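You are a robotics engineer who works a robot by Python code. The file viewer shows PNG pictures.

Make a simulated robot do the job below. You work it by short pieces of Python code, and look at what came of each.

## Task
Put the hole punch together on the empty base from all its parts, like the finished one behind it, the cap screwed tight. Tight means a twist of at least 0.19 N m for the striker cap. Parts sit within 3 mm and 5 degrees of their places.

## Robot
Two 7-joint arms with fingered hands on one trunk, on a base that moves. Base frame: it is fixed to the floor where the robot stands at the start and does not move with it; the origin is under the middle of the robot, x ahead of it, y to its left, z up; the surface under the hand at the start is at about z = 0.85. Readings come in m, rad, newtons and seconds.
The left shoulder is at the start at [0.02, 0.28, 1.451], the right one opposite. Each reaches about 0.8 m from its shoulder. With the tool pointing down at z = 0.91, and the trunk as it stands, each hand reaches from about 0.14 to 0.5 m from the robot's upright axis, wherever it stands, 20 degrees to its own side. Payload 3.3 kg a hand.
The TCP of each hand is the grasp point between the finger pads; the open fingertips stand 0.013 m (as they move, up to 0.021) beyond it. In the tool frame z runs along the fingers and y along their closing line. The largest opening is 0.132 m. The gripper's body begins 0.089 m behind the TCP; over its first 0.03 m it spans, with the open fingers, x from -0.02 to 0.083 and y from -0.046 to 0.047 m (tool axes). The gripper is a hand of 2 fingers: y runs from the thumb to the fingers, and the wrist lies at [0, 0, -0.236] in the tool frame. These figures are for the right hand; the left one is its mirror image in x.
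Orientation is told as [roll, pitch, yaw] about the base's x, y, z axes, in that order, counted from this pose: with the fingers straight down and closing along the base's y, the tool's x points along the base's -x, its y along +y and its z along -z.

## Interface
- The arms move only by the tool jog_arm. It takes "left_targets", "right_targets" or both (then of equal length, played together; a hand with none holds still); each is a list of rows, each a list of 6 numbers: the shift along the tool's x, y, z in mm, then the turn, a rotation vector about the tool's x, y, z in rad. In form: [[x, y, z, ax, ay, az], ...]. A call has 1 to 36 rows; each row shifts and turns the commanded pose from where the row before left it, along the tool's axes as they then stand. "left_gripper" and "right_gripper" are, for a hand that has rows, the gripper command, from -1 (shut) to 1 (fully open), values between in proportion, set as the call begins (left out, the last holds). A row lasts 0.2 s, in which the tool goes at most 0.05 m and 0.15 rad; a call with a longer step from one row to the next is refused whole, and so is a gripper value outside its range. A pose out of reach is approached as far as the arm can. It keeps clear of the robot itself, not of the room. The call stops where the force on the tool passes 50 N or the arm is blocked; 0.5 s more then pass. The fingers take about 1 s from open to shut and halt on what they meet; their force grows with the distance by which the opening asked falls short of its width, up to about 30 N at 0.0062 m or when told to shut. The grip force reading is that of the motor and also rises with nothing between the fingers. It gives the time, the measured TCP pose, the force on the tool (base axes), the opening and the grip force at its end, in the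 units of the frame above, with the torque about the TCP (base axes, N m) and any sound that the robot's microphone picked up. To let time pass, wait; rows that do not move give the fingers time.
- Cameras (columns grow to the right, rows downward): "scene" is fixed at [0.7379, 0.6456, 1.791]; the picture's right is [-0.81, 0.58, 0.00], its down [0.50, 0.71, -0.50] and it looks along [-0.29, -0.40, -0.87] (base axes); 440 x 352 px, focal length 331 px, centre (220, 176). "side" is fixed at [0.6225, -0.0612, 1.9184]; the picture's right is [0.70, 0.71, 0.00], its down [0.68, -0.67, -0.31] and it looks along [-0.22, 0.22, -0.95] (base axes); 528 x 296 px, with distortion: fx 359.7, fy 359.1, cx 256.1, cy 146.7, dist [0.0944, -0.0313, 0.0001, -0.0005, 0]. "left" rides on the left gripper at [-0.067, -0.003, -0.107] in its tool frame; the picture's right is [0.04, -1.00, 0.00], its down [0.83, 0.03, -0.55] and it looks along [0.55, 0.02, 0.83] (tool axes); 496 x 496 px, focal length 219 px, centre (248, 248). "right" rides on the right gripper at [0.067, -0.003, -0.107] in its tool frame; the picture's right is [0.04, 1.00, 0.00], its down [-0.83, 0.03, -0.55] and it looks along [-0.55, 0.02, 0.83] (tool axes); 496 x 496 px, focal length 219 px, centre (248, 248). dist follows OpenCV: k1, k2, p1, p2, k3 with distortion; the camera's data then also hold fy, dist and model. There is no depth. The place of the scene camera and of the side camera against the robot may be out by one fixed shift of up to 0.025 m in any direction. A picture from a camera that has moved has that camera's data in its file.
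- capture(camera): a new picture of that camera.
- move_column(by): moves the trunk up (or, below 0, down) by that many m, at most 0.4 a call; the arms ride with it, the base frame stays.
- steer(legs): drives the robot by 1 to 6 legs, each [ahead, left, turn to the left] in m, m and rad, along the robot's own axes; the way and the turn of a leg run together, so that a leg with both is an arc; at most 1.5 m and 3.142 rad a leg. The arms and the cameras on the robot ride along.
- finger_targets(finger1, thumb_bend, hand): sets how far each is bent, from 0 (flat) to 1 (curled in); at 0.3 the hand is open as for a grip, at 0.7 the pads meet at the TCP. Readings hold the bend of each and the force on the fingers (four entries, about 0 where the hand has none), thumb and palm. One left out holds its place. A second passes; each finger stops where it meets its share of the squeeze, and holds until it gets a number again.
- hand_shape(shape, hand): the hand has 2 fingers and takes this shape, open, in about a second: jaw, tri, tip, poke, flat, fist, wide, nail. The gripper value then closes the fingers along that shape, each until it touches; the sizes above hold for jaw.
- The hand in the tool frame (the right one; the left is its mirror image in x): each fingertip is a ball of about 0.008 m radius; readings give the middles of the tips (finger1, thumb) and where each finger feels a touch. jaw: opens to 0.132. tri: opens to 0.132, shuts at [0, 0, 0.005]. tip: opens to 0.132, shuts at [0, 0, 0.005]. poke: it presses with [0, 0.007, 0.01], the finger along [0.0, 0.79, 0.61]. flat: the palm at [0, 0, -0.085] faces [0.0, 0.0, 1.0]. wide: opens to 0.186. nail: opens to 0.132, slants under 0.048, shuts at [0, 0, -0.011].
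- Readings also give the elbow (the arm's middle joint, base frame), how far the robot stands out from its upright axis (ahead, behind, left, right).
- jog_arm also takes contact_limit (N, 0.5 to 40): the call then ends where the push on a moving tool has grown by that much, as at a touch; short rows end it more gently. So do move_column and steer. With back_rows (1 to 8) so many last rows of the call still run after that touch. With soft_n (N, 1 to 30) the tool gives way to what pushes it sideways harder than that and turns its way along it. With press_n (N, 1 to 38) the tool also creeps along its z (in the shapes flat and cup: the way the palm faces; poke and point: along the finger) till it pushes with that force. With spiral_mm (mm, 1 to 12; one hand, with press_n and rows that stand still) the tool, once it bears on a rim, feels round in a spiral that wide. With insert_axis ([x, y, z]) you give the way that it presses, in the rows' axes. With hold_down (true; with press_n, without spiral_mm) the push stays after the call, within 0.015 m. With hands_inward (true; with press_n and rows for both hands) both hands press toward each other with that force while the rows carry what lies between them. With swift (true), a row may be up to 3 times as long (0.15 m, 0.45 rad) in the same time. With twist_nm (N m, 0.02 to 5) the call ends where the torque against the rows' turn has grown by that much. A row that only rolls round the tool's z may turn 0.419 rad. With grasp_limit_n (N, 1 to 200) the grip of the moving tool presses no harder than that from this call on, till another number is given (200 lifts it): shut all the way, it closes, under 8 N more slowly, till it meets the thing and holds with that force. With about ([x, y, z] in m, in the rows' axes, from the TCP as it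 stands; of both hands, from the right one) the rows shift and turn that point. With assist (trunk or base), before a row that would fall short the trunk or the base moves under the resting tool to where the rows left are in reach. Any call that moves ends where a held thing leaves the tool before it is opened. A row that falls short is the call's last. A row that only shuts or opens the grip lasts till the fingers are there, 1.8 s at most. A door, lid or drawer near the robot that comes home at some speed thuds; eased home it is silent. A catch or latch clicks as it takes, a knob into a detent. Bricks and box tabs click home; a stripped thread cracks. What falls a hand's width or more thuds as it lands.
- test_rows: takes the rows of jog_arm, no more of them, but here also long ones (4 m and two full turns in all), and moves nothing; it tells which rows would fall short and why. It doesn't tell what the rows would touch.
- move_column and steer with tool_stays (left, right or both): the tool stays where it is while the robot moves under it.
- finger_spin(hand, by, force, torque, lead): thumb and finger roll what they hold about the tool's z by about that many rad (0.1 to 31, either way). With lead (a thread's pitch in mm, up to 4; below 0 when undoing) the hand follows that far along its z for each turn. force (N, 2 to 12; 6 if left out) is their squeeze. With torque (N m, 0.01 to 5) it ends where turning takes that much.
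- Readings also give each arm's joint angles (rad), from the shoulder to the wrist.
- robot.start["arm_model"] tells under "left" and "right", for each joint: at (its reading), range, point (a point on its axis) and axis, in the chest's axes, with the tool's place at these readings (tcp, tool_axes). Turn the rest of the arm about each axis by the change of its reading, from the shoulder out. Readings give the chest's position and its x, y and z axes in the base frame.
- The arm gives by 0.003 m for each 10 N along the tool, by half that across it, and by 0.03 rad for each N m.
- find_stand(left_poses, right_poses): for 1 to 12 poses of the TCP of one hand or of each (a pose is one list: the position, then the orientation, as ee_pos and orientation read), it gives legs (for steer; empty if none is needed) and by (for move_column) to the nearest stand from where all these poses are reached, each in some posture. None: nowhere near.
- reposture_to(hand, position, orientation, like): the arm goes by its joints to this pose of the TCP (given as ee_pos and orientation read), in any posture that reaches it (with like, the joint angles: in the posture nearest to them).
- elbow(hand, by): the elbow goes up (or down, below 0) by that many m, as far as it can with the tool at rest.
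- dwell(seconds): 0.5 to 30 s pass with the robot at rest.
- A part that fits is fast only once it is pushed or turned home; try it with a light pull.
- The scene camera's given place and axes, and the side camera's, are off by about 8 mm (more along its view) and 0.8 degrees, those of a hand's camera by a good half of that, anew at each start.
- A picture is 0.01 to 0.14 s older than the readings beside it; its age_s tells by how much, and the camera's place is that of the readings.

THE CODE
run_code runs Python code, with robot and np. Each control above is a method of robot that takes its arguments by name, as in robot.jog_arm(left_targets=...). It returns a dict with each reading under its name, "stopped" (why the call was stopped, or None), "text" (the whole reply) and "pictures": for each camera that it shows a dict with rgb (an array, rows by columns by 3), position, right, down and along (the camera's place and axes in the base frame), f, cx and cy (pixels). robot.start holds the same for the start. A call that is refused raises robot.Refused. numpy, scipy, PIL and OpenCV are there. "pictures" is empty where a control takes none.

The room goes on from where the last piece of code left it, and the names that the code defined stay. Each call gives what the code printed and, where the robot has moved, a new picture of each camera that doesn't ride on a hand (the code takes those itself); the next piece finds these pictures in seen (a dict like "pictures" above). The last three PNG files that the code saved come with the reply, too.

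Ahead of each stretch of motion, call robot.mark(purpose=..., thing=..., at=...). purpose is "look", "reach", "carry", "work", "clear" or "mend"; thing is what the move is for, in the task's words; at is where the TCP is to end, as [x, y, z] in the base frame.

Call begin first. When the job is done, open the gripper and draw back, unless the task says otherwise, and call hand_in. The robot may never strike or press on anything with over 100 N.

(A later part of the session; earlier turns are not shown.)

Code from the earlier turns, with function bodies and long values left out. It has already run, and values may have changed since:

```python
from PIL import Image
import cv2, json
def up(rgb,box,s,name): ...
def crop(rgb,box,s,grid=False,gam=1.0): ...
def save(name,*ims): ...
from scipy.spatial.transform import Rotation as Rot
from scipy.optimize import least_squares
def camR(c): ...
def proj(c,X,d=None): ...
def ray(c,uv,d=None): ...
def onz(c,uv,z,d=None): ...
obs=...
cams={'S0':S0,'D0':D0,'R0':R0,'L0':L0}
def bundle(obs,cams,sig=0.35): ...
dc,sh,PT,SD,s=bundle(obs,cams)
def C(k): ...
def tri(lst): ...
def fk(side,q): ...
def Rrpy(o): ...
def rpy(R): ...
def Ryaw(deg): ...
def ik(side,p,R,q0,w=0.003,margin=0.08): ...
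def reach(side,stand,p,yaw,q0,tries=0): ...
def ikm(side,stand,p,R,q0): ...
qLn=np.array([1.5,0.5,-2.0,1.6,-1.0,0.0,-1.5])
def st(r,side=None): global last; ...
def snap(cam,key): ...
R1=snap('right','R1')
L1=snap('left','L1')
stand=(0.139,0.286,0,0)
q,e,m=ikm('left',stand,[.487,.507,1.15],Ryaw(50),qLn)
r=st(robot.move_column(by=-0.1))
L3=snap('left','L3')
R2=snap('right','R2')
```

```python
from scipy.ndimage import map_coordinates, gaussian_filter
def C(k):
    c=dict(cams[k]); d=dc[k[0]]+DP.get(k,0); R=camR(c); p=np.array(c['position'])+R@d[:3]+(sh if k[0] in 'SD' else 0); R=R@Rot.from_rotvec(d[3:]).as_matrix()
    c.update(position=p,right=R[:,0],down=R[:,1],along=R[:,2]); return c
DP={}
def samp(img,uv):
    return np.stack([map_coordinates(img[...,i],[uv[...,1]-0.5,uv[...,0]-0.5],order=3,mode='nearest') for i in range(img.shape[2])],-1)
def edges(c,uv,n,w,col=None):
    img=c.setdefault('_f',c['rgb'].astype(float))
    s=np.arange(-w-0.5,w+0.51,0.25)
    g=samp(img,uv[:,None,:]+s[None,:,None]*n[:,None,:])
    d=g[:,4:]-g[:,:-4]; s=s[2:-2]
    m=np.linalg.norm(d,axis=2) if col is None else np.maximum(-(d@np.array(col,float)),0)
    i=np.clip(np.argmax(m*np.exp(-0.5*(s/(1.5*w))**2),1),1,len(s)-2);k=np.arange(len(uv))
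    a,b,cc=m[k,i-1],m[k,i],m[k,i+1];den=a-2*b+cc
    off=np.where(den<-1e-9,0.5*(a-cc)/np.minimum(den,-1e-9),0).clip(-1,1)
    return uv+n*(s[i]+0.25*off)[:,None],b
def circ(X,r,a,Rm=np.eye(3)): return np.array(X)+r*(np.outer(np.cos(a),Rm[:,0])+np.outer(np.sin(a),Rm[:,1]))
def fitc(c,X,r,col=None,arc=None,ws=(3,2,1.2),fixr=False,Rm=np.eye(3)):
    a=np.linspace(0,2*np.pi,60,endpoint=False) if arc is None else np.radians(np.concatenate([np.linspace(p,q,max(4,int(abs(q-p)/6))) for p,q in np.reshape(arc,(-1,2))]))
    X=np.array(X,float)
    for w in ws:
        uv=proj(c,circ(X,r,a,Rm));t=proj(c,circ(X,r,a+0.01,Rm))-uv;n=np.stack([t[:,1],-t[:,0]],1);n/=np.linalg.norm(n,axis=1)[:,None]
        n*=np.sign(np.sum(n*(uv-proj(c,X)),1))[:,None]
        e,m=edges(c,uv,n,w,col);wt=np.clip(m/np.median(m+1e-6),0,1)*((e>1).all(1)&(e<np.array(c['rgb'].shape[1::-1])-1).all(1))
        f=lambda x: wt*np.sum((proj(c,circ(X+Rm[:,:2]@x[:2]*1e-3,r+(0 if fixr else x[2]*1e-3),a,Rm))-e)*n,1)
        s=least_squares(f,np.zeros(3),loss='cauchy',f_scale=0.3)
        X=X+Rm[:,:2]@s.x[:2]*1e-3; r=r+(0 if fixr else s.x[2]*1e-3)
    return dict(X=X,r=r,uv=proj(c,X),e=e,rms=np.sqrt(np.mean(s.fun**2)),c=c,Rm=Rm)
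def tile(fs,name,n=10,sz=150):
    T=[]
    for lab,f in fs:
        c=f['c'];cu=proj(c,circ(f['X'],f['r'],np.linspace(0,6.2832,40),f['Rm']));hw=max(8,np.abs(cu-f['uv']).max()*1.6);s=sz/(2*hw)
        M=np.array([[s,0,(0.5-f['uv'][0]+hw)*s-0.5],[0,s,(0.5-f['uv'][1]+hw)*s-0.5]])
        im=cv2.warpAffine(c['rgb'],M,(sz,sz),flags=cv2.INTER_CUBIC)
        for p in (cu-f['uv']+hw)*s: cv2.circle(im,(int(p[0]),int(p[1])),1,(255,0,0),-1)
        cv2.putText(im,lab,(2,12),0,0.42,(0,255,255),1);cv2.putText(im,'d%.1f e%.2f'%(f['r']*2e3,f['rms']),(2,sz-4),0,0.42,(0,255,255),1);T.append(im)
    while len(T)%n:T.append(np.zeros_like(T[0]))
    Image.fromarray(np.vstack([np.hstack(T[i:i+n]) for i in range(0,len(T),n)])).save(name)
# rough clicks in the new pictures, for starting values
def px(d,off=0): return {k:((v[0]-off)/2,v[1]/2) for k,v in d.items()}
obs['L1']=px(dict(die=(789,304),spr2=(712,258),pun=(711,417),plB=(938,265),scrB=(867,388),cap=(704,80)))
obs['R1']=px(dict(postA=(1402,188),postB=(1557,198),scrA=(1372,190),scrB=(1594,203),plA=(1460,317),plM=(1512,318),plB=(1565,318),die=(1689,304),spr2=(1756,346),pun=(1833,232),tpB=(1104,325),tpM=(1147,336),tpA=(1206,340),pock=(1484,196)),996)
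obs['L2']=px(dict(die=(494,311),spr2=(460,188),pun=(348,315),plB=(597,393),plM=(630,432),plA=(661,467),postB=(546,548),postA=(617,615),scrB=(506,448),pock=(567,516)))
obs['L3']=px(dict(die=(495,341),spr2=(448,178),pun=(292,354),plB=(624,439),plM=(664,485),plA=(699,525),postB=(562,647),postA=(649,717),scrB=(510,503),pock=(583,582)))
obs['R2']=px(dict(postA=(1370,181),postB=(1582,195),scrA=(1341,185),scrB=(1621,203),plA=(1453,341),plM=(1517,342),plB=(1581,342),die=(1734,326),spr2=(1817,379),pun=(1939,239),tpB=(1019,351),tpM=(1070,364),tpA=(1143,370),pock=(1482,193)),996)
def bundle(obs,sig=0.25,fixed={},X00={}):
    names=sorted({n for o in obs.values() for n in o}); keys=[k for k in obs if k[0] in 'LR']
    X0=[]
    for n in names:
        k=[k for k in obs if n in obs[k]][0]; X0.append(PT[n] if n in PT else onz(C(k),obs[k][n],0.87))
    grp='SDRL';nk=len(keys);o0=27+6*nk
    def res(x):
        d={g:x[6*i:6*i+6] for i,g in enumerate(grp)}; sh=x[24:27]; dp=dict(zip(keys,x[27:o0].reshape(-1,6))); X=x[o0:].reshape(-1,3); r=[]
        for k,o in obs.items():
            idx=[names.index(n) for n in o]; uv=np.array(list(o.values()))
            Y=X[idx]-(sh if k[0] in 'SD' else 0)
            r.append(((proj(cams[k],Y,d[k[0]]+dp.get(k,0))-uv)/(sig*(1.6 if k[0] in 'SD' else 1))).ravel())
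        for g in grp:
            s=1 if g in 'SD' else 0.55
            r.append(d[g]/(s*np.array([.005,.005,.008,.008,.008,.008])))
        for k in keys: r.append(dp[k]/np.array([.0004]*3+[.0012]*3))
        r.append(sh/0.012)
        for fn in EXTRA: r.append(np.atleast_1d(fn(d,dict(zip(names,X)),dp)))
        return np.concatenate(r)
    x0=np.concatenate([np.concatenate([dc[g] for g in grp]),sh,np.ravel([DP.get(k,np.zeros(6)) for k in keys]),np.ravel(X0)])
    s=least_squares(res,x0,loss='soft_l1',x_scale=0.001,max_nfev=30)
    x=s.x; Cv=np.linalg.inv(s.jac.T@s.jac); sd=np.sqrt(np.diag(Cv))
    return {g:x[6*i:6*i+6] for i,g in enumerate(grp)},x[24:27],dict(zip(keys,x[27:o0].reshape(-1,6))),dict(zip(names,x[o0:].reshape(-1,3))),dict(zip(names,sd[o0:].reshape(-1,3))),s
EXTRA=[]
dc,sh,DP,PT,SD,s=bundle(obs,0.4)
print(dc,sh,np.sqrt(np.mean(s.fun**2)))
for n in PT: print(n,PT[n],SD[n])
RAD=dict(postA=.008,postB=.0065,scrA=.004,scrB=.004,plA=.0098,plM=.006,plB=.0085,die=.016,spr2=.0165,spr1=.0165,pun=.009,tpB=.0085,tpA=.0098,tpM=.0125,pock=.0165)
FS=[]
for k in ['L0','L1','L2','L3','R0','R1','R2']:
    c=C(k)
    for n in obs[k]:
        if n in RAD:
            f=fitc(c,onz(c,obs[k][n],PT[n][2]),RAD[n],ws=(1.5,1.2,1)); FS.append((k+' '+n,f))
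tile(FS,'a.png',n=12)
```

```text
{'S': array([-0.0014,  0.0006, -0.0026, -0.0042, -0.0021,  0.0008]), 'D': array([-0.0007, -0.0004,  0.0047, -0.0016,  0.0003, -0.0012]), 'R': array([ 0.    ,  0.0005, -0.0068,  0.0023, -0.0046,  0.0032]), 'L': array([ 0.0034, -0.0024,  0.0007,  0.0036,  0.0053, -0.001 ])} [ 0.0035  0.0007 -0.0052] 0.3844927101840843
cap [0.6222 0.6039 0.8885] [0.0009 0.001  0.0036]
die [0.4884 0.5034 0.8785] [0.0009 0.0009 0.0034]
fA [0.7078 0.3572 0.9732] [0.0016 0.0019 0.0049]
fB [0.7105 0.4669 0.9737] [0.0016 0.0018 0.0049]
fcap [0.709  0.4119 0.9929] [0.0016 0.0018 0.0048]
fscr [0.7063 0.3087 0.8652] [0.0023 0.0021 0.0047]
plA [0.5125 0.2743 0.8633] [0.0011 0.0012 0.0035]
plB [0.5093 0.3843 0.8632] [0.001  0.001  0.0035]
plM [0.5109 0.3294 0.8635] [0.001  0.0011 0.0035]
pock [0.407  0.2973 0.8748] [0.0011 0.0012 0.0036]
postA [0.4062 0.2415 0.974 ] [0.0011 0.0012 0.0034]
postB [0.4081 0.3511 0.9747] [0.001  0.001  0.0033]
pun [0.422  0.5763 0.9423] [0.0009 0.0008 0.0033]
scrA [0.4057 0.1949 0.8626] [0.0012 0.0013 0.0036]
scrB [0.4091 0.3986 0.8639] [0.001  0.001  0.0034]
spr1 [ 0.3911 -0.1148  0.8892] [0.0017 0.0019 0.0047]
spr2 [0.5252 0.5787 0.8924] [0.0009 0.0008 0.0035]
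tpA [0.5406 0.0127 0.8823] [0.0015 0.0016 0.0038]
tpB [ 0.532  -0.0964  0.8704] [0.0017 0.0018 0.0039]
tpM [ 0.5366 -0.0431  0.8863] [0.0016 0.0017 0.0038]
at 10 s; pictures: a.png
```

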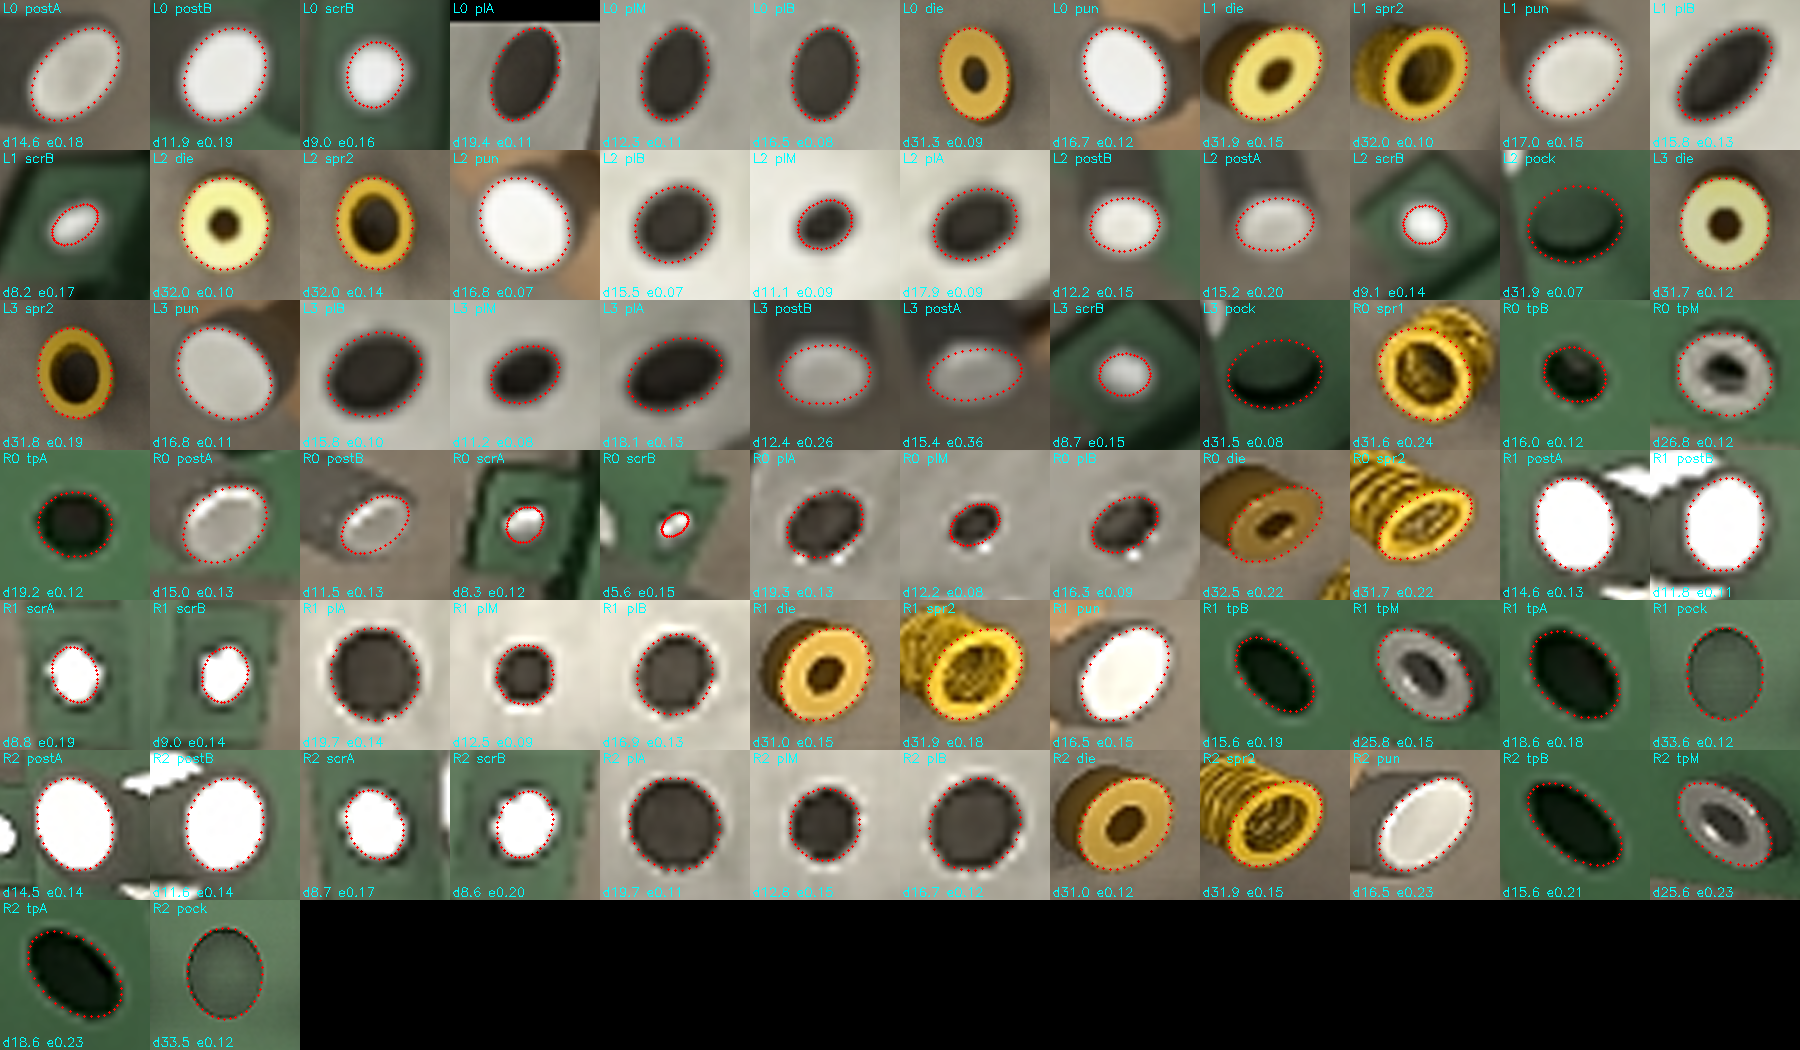

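```python
for lab,f in FS:
    k,n=lab.split()
    if (k,n) not in [('R0','scrB'),('R0','scrA')]: obs[k][n]=tuple(f['uv'])
    else: obs[k].pop(n,None)
def toolcam(side,rgb=None,d=None):
    # nominal camera in the tool frame
    sg=-1 if side=='left' else 1
    c0=cams['L0' if side=='left' else 'R0']
    Rt=Rrpy(robot.start[side+'_orientation']);pt=np.array(robot.start[side+'_ee_pos'])
    return Rt.T@(c0['position']-pt),Rt.T@camR(c0)
for s_ in ['left','right']: print(toolcam(s_))
print(Rrpy([-0.002,0.002,0.873]).T@(L3['position']-np.array([0.4864,0.5065,1.05])),Rrpy([-0.002,0.002,0.873]).T@camR(L3))
print(Rrpy([-0.001,0.002,0]).T@(R2['position']-np.array([0.4861,0.3076,1.1385])),Rrpy([-0.001,0.002,0]).T@camR(R2))
def mkTC(side):
    sg=-1 if side=='left' else 1
    c=cams['L3' if side=='left' else 'R2'];Rt=Rrpy([-0.002,0.002,0.873] if side=='left' else [-0.001,0.002,0]);pt=np.array([0.4864,0.5065,1.05] if side=='left' else [0.4861,0.3076,1.1385])
    p0,R0_=toolcam(side);p1=Rt.T@(c['position']-pt);R1_=Rt.T@camR(c)
    R=Rot.from_matrix([R0_,R1_]).mean().as_matrix()
    return dict(position=(p0+p1)/2,right=R[:,0],down=R[:,1],along=R[:,2],f=219.4,cx=248.,cy=248.)
TC={s_:mkTC(s_) for s_ in ['left','right']}
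def TCc(side,rgb=None):
    c=dict(TC[side]);d=dc[side[0].upper()];R=camR(c);p=c['position']+R@d[:3];R=R@Rot.from_rotvec(d[3:]).as_matrix()
    c.update(position=p,right=R[:,0],down=R[:,1],along=R[:,2],rgb=rgb);return c
def sphere_frame(c,X):
    v=X-c['position'];v/=np.linalg.norm(v);e1=np.array([0,0,1.])-v*v[2];e1/=np.linalg.norm(e1);return np.array([e1,np.cross(v,e1),v]).T
T=[]
for side,key,tips in [('left','L2',robot.start['left_fingertips']),('left','L0',robot.start['left_fingertips']),('right','R1',robot.start['right_fingertips']),('right','R0',robot.start['right_fingertips'])]:
    c=TCc(side,cams[key]['rgb'])
    for tp in tips:
        tp=np.array(tp);Rm=sphere_frame(c,tp)
        f=fitc(c,tp,0.008,arc=(-85,85),ws=(6,4,2,1.2),Rm=Rm);print(side,key,tp,f['X']-tp,f['r'],f['uv'],proj(c,tp),proj(TC[side],tp));T.append((key,f))
tile(T,'a.png',n=4,sz=300)
```

```text
(array([-0.0659, -0.001 , -0.1088]), array([[ 0.0406,  0.8339,  0.5504],
       [-0.9992,  0.0346,  0.0213],
       [-0.0013, -0.5508,  0.8346]]))
(array([ 0.0666, -0.0036, -0.1067]), array([[ 0.0409, -0.8318, -0.5535],
       [ 0.9992,  0.0345,  0.0221],
       [ 0.0007, -0.5539,  0.8326]]))
[-0.0661 -0.002  -0.1087] [[ 0.0405  0.834   0.5502]
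 [-0.9992  0.0326  0.0241]
 [ 0.0022 -0.5507  0.8347]]
[ 0.0678 -0.0021 -0.1066] [[ 0.0396 -0.832  -0.5533]
 [ 0.9992  0.0321  0.0233]
 [-0.0016 -0.5538  0.8326]]
left L2 [-0.0003  0.0747  0.0044] [ 0.0012  0.0023 -0.0023] 0.008234442275578052 [113.3541 248.226 ] [118.3833 244.3003] [126.2582 239.7527]
left L2 [ 0.0002 -0.075   0.0046] [ 0.0016 -0.0004 -0.0012] 0.009078929390744362 [371.2803 239.8292] [370.3988 236.4592] [377.1194 231.5591]
left L0 [-0.0003  0.0747  0.0044] [ 0.0012  0.0023 -0.0024] 0.008265227867750915 [113.3511 248.3232] [118.3833 244.3003] [126.2582 239.7527]
left L0 [ 0.0002 -0.075   0.0046] [ 0.0015 -0.0003 -0.0011] 0.008998254279081483 [371.084  239.6392] [370.3988 236.4592] [377.1194 231.5591]
right R1 [0.0006 0.0739 0.005 ] [-0.0015  0.0023 -0.0023] 0.008463474855102201 [371.0131 245.2831] [366.5403 241.2122] [371.3813 241.5822]
right R1 [-0.0001 -0.0739  0.0049] [-0.0014 -0.001  -0.0015] 0.009144694200587312 [127.6316 238.0903] [129.6677 234.9186] [122.0937 234.117 ]
right R0 [0.0006 0.0739 0.005 ] [-0.0014  0.0022 -0.0023] 0.008431452910156659 [370.9568 245.2441] [366.5403 241.2122] [371.3813 241.5822]
right R0 [-0.0001 -0.0739  0.0049] [-0.0014 -0.0008 -0.0013] 0.009002658638166395 [128.0071 238.0107] [129.6677 234.9186] [122.0937 234.117 ]
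at 10 s; pictures: a.png
```

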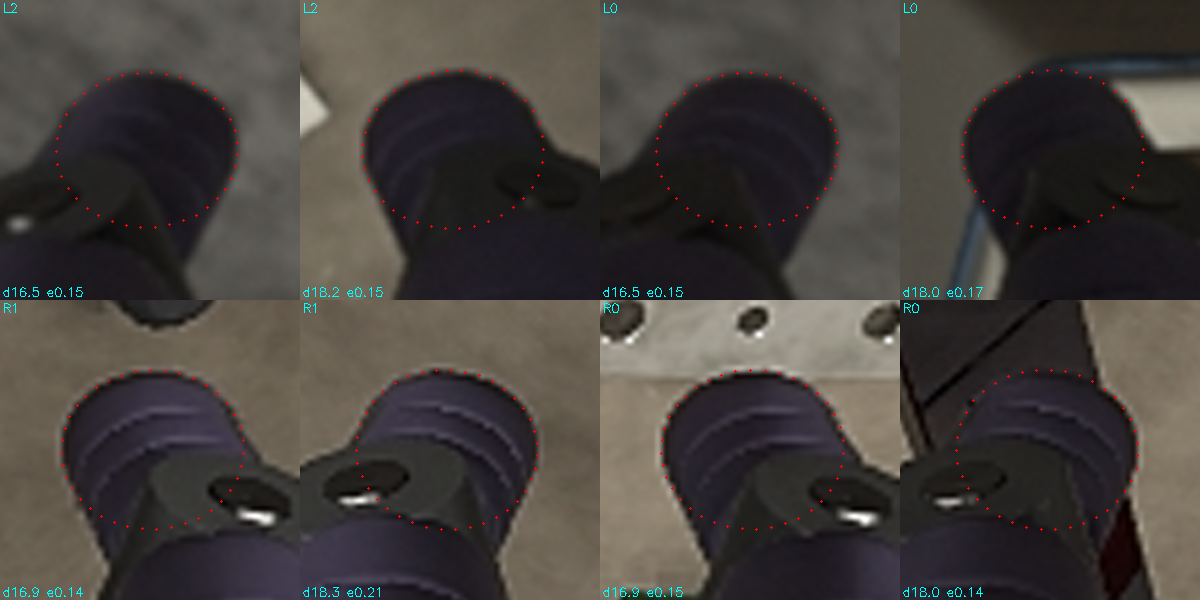

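```python
TIPOBS=[('left',[-0.0003,0.0747,0.0044],(113.35,248.27)),('left',[0.0002,-0.075,0.0046],(371.2,239.73)),('right',[0.0006,0.0739,0.005],(371.0,245.26)),('right',[-0.0001,-0.0739,0.0049],(127.8,238.05))]
def tipres(d,X,dp): return np.concatenate([(proj(TC[s_],np.array(p),d[s_[0].upper()])-np.array(uv))/1.2 for s_,p,uv in TIPOBS])
EXTRA=[tipres]
dc,sh,DP,PT,SD,s=bundle(obs,0.2)
print(dc,sh,np.sqrt(np.mean(s.fun**2)),tipres(dc,0,0)*1.2)
for k in DP: print(k,DP[k])
for n in PT: print(n,PT[n],SD[n])
def wire(c,items,box,s,gam=1):
    im=crop(c['rgb'],box,s,10,gam)
    for it in items:
        uv=(proj(c,np.array(it))-np.array(box[:2]))*s
        for p in uv: cv2.circle(im,(int(p[0]),int(p[1])),1,(255,0,0),-1)
    return im
A_=np.linspace(0,6.2832,40)
def cy(x,y,z,r): return circ([x,y,z],r,A_)
cL3,cR2,cL1,cL0,cR0=C('L3'),C('R2'),C('L1'),C('L0'),C('R0')
save('a.png',crop(L3['rgb'],(230,230,350,370),7,10,0.6),crop(L1['rgb'],(310,100,496,230),5,10,0.7))
save('b.png',crop(R2['rgb'],(340,80,496,260),6,10,0.7),crop(L3['rgb'],(370,0,496,190),6,10,0.6))
```

```text
{'S': array([-0.0021,  0.0007, -0.0023, -0.006 , -0.0023,  0.0011]), 'D': array([-0.0011, -0.0009,  0.006 , -0.0035,  0.0017, -0.0014]), 'R': array([-0.0008, -0.0014, -0.0032,  0.0041, -0.0047,  0.0025]), 'L': array([ 0.0045, -0.0045,  0.0037,  0.0041,  0.004 , -0.0018])} [ 0.0024 -0.0004 -0.0072] 0.464658033688291 [ 0.5487 -0.3796  0.6854  0.3754  0.0331 -0.6529  0.0199 -0.0144]
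R0 [ 0.     -0.0001  0.      0.0009 -0.0003  0.0008]
L0 [ 0.0001 -0.0002 -0.0001  0.0002  0.0001 -0.0002]
L1 [-0.0001 -0.      0.0001 -0.0003  0.0001 -0.0007]
R1 [ 0.0002  0.0005  0.     -0.0007  0.0005  0.0002]
L2 [-0.0001 -0.0001 -0.0001  0.0005 -0.0007  0.0001]
L3 [-0.      0.0004  0.     -0.0002  0.0004  0.0005]
R2 [-0.0003 -0.0001 -0.     -0.     -0.0005 -0.0007]
cap [0.6228 0.6035 0.884 ] [0.0006 0.0006 0.0012]
die [0.4888 0.503  0.8734] [0.0006 0.0006 0.0009]
fA [0.7081 0.3564 0.9695] [0.0009 0.0011 0.0023]
fB [0.7108 0.4662 0.97  ] [0.0009 0.001  0.0022]
fcap [0.7093 0.4111 0.9893] [0.0009 0.0011 0.0022]
fscr [0.707  0.3088 0.8586] [0.0013 0.0012 0.0019]
plA [0.5126 0.2736 0.859 ] [0.0007 0.0006 0.0009]
plB [0.5094 0.3835 0.8593] [0.0006 0.0006 0.0009]
plM [0.511  0.3286 0.8592] [0.0007 0.0006 0.0009]
pock [0.4077 0.2961 0.8706] [0.0007 0.0007 0.001 ]
postA [0.4063 0.2408 0.9703] [0.0006 0.0006 0.0008]
postB [0.4082 0.3507 0.9702] [0.0005 0.0005 0.0008]
pun [0.4221 0.5756 0.9387] [0.0005 0.0005 0.0009]
scrA [0.4057 0.194  0.8584] [0.0008 0.0008 0.002 ]
scrB [0.4092 0.398  0.8592] [0.0006 0.0006 0.001 ]
spr1 [ 0.3913 -0.1161  0.8851] [0.0011 0.001  0.0021]
spr2 [0.5252 0.5781 0.8881] [0.0006 0.0005 0.001 ]
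tpA [0.5408 0.0119 0.8775] [0.001  0.0008 0.0013]
tpB [ 0.5323 -0.0975  0.866 ] [0.0011 0.001  0.0014]
tpM [ 0.5366 -0.0438  0.8816] [0.0011 0.0009 0.0013]
at 10 s; pictures: a.png, b.png
```

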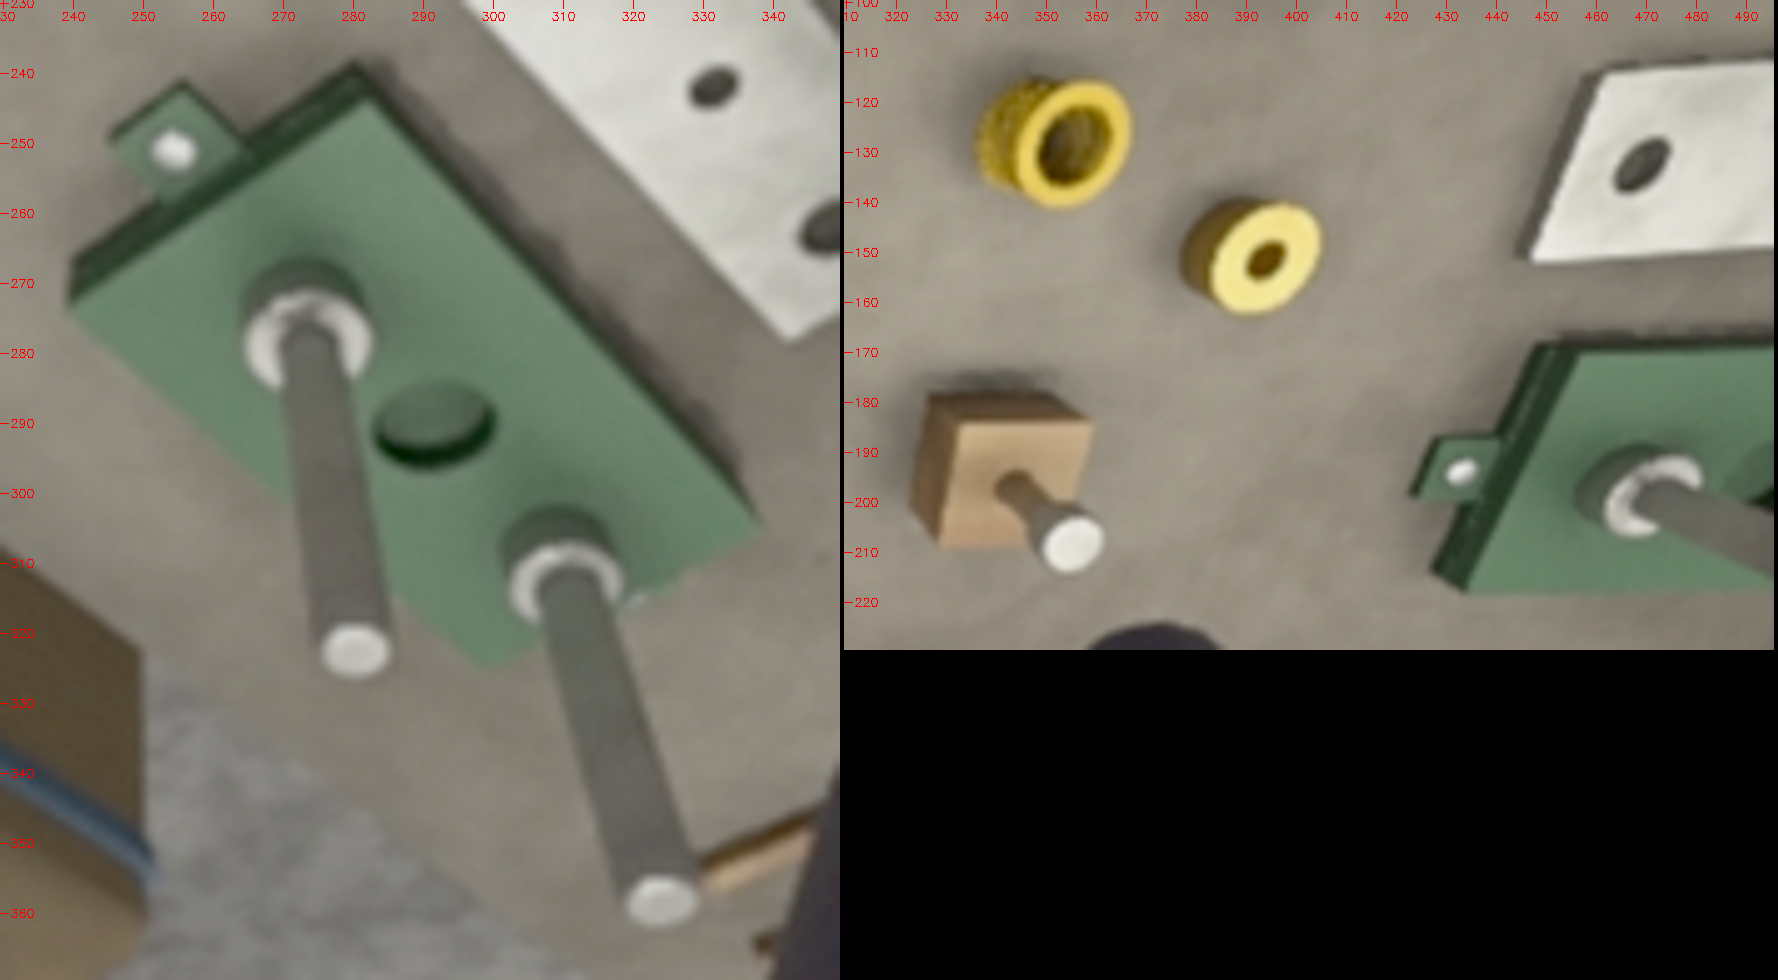

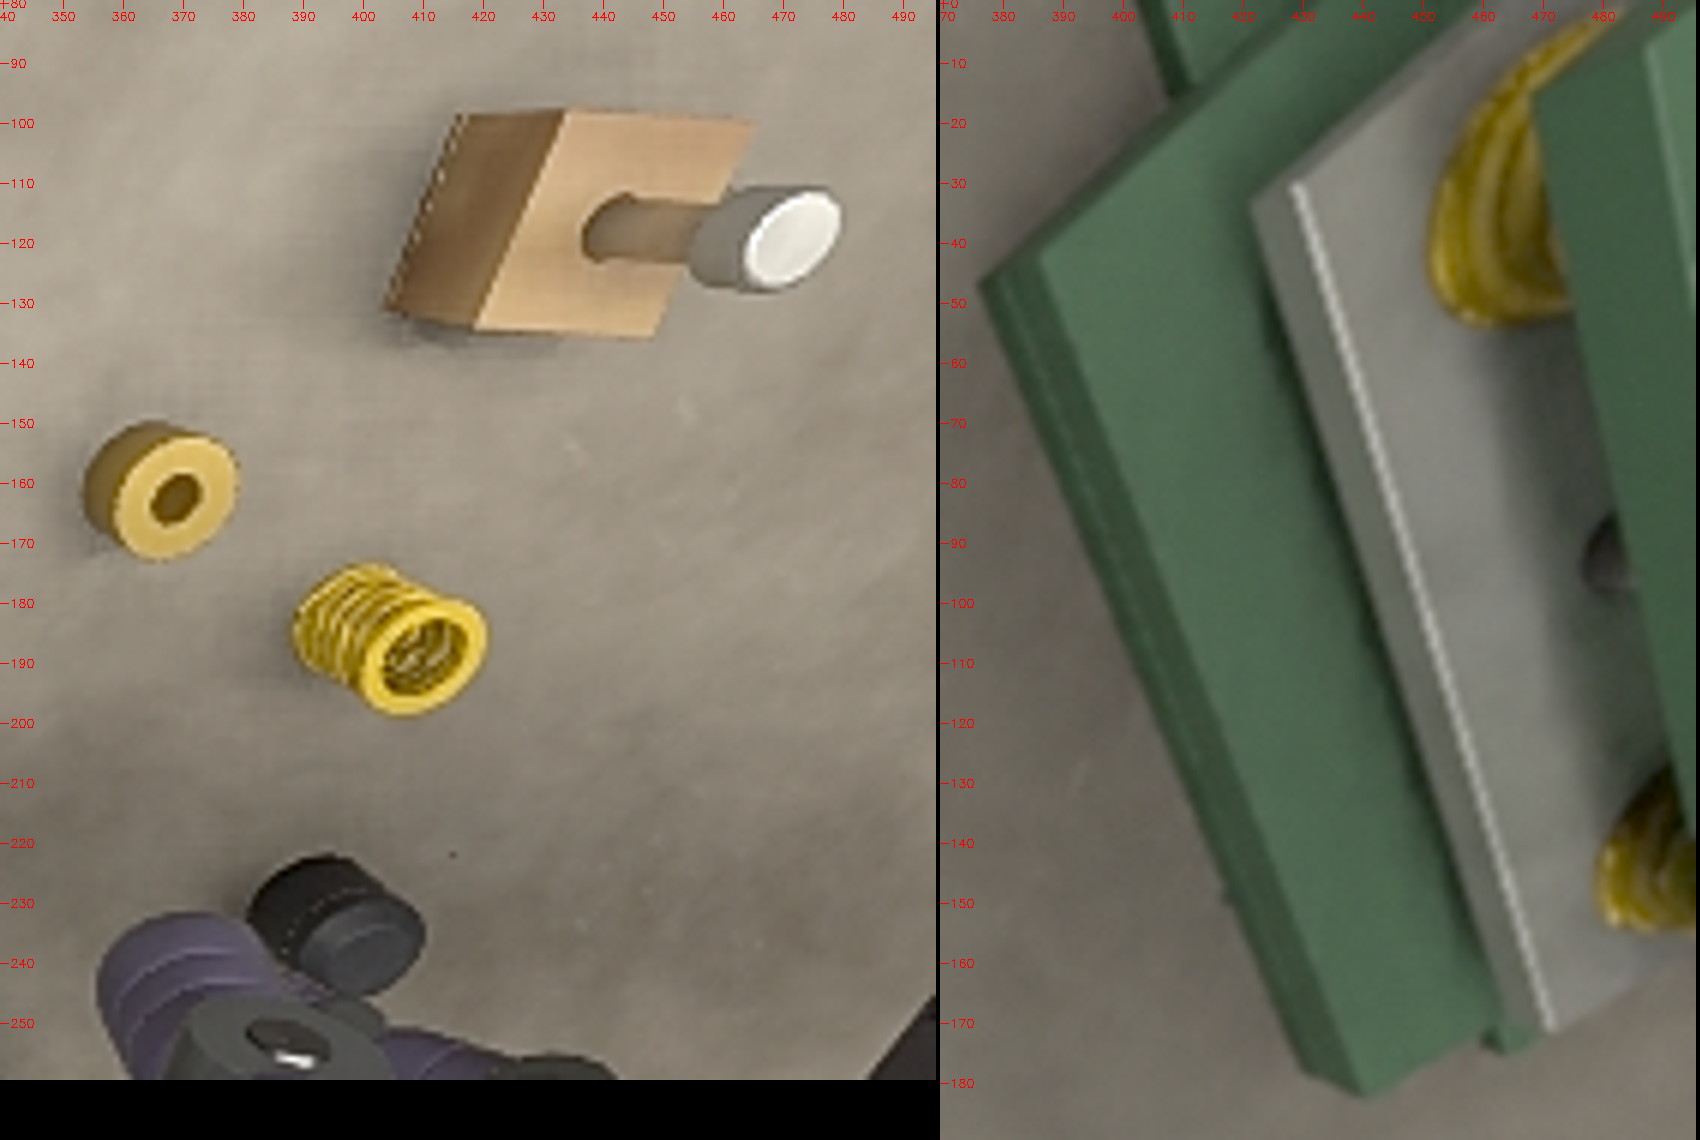

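```python
def fitz(c,X,r,side=1,half=60,ws=(2.5,1.5,1),col=None):
    # arc facing the camera (side=1) or away from it (-1); fits only z
    X=np.array(X,float);v=(c['position']-X)*side;a0=np.arctan2(v[1],v[0]);a=a0+np.radians(np.linspace(-half,half,25))
    for w in ws:
        uv=proj(c,circ(X,r,a));t=proj(c,circ(X,r,a+0.01))-uv;n=np.stack([t[:,1],-t[:,0]],1);n/=np.linalg.norm(n,axis=1)[:,None]
        n*=np.sign(np.sum(n*(uv-proj(c,X)),1))[:,None]
        e,m=edges(c,uv,n,w,col)
        s=least_squares(lambda x:np.sum((proj(c,circ(X+[0,0,x[0]*1e-3],r,a))-e)*n,1),[0.],loss='cauchy',f_scale=0.3);X[2]+=s.x[0]*1e-3
    return dict(X=X,r=r,uv=proj(c,X),rms=np.sqrt(np.mean(s.fun**2)),c=c,Rm=np.eye(3))
def z_on(c,uv,xy):
    p,v=ray(c,uv);t=((np.array(xy[:2])-p[:2])@v[:2])/(v[:2]@v[:2]);return p[2]+t*v[2]
T=[]
def add(lab,f): T.append((lab+' %.4f'%f['X'][2],f))
def W(n,z): return [PT[n][0],PT[n][1],z]
for k in ['R2','L1','R0']: add('dieb '+k,fitz(C(k),W('die',0.853),0.0157))
for k in ['R2','L1','L0']: add('sprb '+k,fitz(C(k),W('spr2',0.853),0.016))
for k in ['L3','L0','R0']: add('pock '+k,fitz(C(k),W('pock',0.863),0.0168,-1,ws=(1.5,1)))
for k in ['L3','L0','L1']: add('col '+k,fitz(C(k),W('postB',0.888),0.014,1,ws=(2,1)))
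for k in ['L3','L0','R2']:
    f=fitc(C(k),W('postB',0.888),0.014,ws=(2,1));add('col',f);print(f['X'],f['r'])
for k in ['R2','L3']: add('punhead '+k,fitz(C(k),W('pun',0.925),0.009,1,ws=(2,1)))
tile(T,'a.png',n=6,sz=240)
c=C('R2')
for a,b in [((476,329),(383,306)),((567,109),(459,115))]:
    X=onz(c,(340+a[0]/6,80+a[1]/6),0.887);print('block',X,z_on(c,(340+b[0]/6,80+b[1]/6),X))
c=C('L3')
X=onz(c,(230+372/7,230+98/7),0.8706);print('base corner',X,z_on(c,(230+355/7,230+61/7),X))
c=C('L1')
X=onz(c,(310+(1532-844)/5,100+262/5),0.8592);print('plate corner',X,z_on(c,(310+(1515-844)/5,100+255/5),X))
X=onz(c,(310+(1466-844)/5,100+592/5),0.8706);print('base corner',X,z_on(c,(310+(1431-844)/5,100+571/5),X))
print('block top',tri([(C('R2'),(340+476/6,80+329/6)),(C('L1'),(310+(1093-844)/5,100+424/5))]))
```

```text
[0.4093 0.3526 0.888 ] 0.014119143429624528
[0.4084 0.3516 0.888 ] 0.01399138980730894
[0.4084 0.3505 0.888 ] 0.013681479281207106
block [0.4443 0.5554 0.887 ] 0.8473830910064166
block [0.4    0.5554 0.887 ] 0.849249297008024
base corner [0.4553 0.3854 0.8706] 0.8541435324087963
plate corner [0.4816 0.4053 0.8592] 0.8509529156510315
base corner [0.3655 0.386  0.8706] 0.8513183568447724
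block top (array([0.4436, 0.5536, 0.8899]), np.float64(0.0005127086086378234))
at 10 s; pictures: a.png
```

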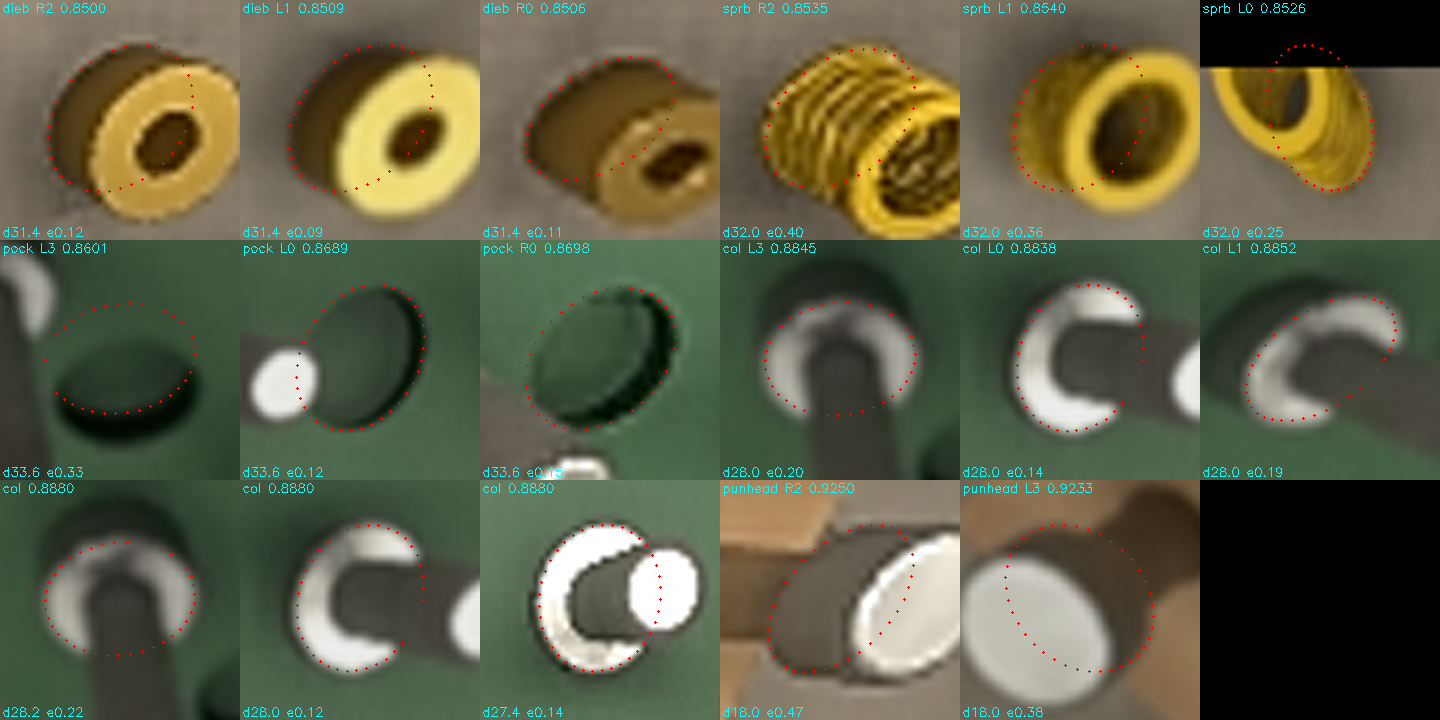

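```python
from scipy.spatial.transform import Slerp
def tool_from_cam(side,c):
    Rt=camR(c)@camR(TC[side]).T; return np.array(c['position'])-Rt@TC[side]['position'],Rt
def pose(side):
    return tool_from_cam(side,robot.capture(camera=side)['pictures'][side])
def plan(start,wps,v=0.035,w=0.12,blend=0.03,n=None):
    # dense polyline with rounded corners, eased speed
    ps=[np.array(start[0])]+[np.array(p,float) for p,_ in wps];Rs=[start[1]]
    for _,R in wps: Rs.append(Rs[-1] if R is None else R)
    pts=[ps[0]];us=[0.]
    for i in range(1,len(ps)-1):
        la=np.linalg.norm(ps[i]-ps[i-1]);lb=np.linalg.norm(ps[i+1]-ps[i]);b=min(blend,0.5*la,0.5*lb)
        a=ps[i]+(ps[i-1]-ps[i])*b/max(la,1e-9);c=ps[i]+(ps[i+1]-ps[i])*b/max(lb,1e-9)
        for t in np.linspace(0,1,9):
            pts.append((1-t)**2*a+2*t*(1-t)*ps[i]+t*t*c);us.append((1-t)**2*(i-b/max(la,1e-9))+2*t*(1-t)*i+t*t*(i+b/max(lb,1e-9)))
    pts.append(ps[-1]);us.append(len(ps)-1.)
    pts=np.array(pts);us=np.clip(us,0,len(ps)-1);sl=Slerp(np.arange(len(ps)),Rot.from_matrix(Rs));RR=sl(us)
    cost=np.maximum(np.linalg.norm(np.diff(pts,axis=0),axis=1)/v,(RR[1:]*RR[:-1].inv()).magnitude()/w)+1e-9
    S=np.r_[0,np.cumsum(cost)];N=n or (int(np.ceil(S[-1]))+(2 if S[-1]>2 else 1 if S[-1]>0.6 else 0))
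    N=max(N,1);k=np.arange(N);sp=np.minimum(1,np.minimum(k+1,N-k)/3.+0.02);ss=np.cumsum(sp)/sp.sum()*S[-1]
    P_=np.stack([np.interp(ss,S,pts[:,j]) for j in range(3)],1);R_=sl(np.interp(ss,S,us)).as_matrix()
    rows=[];p,R=start
    for pn,Rn in zip(P_,R_):
        rows.append([float(x) for x in np.r_[R.T@(pn-p)*1000,Rot.from_matrix(R.T@Rn).as_rotvec()]]);p,R=pn,Rn
    return rows
Z6=[0.]*6
def gv(o): return float(np.clip(o/0.066-1,-1,1))
pl=pose('left');pr=pose('right');print(pl,pr)
rr=plan(pr,[([0.391,-0.116,1.0],Ryaw(0))],v=0.04)
rl=plan(pl,[([0.4888,0.503,0.935],Ryaw(50))],n=len(rr))
print(len(rr));print(robot.test_rows(left_targets=rl,right_targets=rr)['text'])
```

```text
(array([0.4867, 0.5064, 1.0499]), array([[-0.6425, -0.7663, -0.001 ],
       [-0.7663,  0.6425, -0.0016],
       [ 0.0019, -0.0003, -1.    ]])) (array([0.4855, 0.3084, 1.1384]), array([[-1.    ,  0.0006, -0.0021],
       [ 0.0006,  1.    ,  0.0002],
       [ 0.0021,  0.0002, -1.    ]]))
14
every row is in reach
left fingertips at the last pose, as now bent (base frame): [[0.432, 0.551, 0.93], [0.547, 0.456, 0.93]]
right fingertips at the last pose, as now bent (base frame): [[0.39, -0.043, 0.994], [0.39, -0.191, 0.994]]
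at 10 s; pictures: scene, side
```

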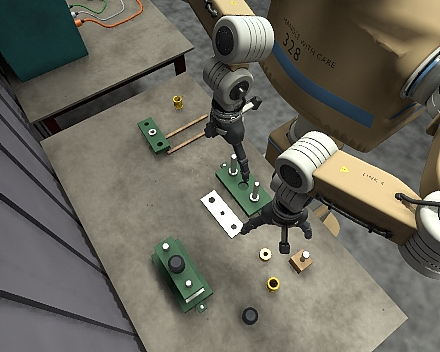

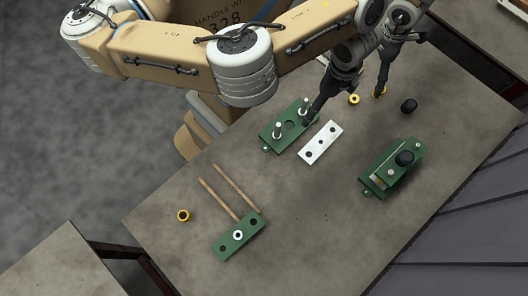

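```python
robot.mark(purpose='reach',thing='die',at=[0.489,0.503,0.88])
r=st(robot.jog_arm(left_targets=rl,right_targets=rr,left_gripper=gv(0.052),right_gripper=gv(0.054)))
L4=snap('left','L4');R3=snap('right','R3')
print(tool_from_cam('left',L4),tool_from_cam('right',R3),r['left_bend'])
save('a.png',crop(L4['rgb'],(0,0,496,496),2,50),crop(R3['rgb'],(0,0,496,496),2,50))
```

```text
t 14.3 stopped: None
left pos [0.49, 0.5037, 0.9342] ori [0.0, 0.0, 0.875] F [0.6, 0.0, -0.3] M [-0.03, -0.01, 0.0] open 0.0517 grip 0.1
   q [1.536, 0.468, -2.007, 1.794, -1.134, -0.133, -0.962] tips [[0.0001, 0.0338, 0.0055], [0.0001, -0.0341, 0.0053]] ff [0.0, 0.0, 0.0, 0.0, 0.1, 0.0]
right pos [0.3909, -0.1159, 1.0001] ori [0.001, 0.004, 0.001] F [0.5, 0.8, 0.0] M [0.0, 0.0, -0.01] open 0.0536 grip 0.0
   q [1.906, 1.258, -2.208, 2.276, -1.26, -0.129, 0.963] tips [[-0.0006, 0.0354, 0.0052], [0.0001, -0.0356, 0.0054]] ff [0.1, 0.0, 0.0, 0.0, 0.0, 0.0]
(array([0.4905, 0.5046, 0.9349]), array([[-0.6416, -0.7671, -0.0014],
       [-0.7671,  0.6416, -0.0012],
       [ 0.0018,  0.0003, -1.    ]])) (array([ 0.3897, -0.1164,  0.9993]), array([[-1.    , -0.0003, -0.0028],
       [-0.0003,  1.    , -0.0005],
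       [ 0.0028, -0.0005, -1.    ]])) [0.54, 0.54]
at 14 s; pictures: scene, side, a.png
```

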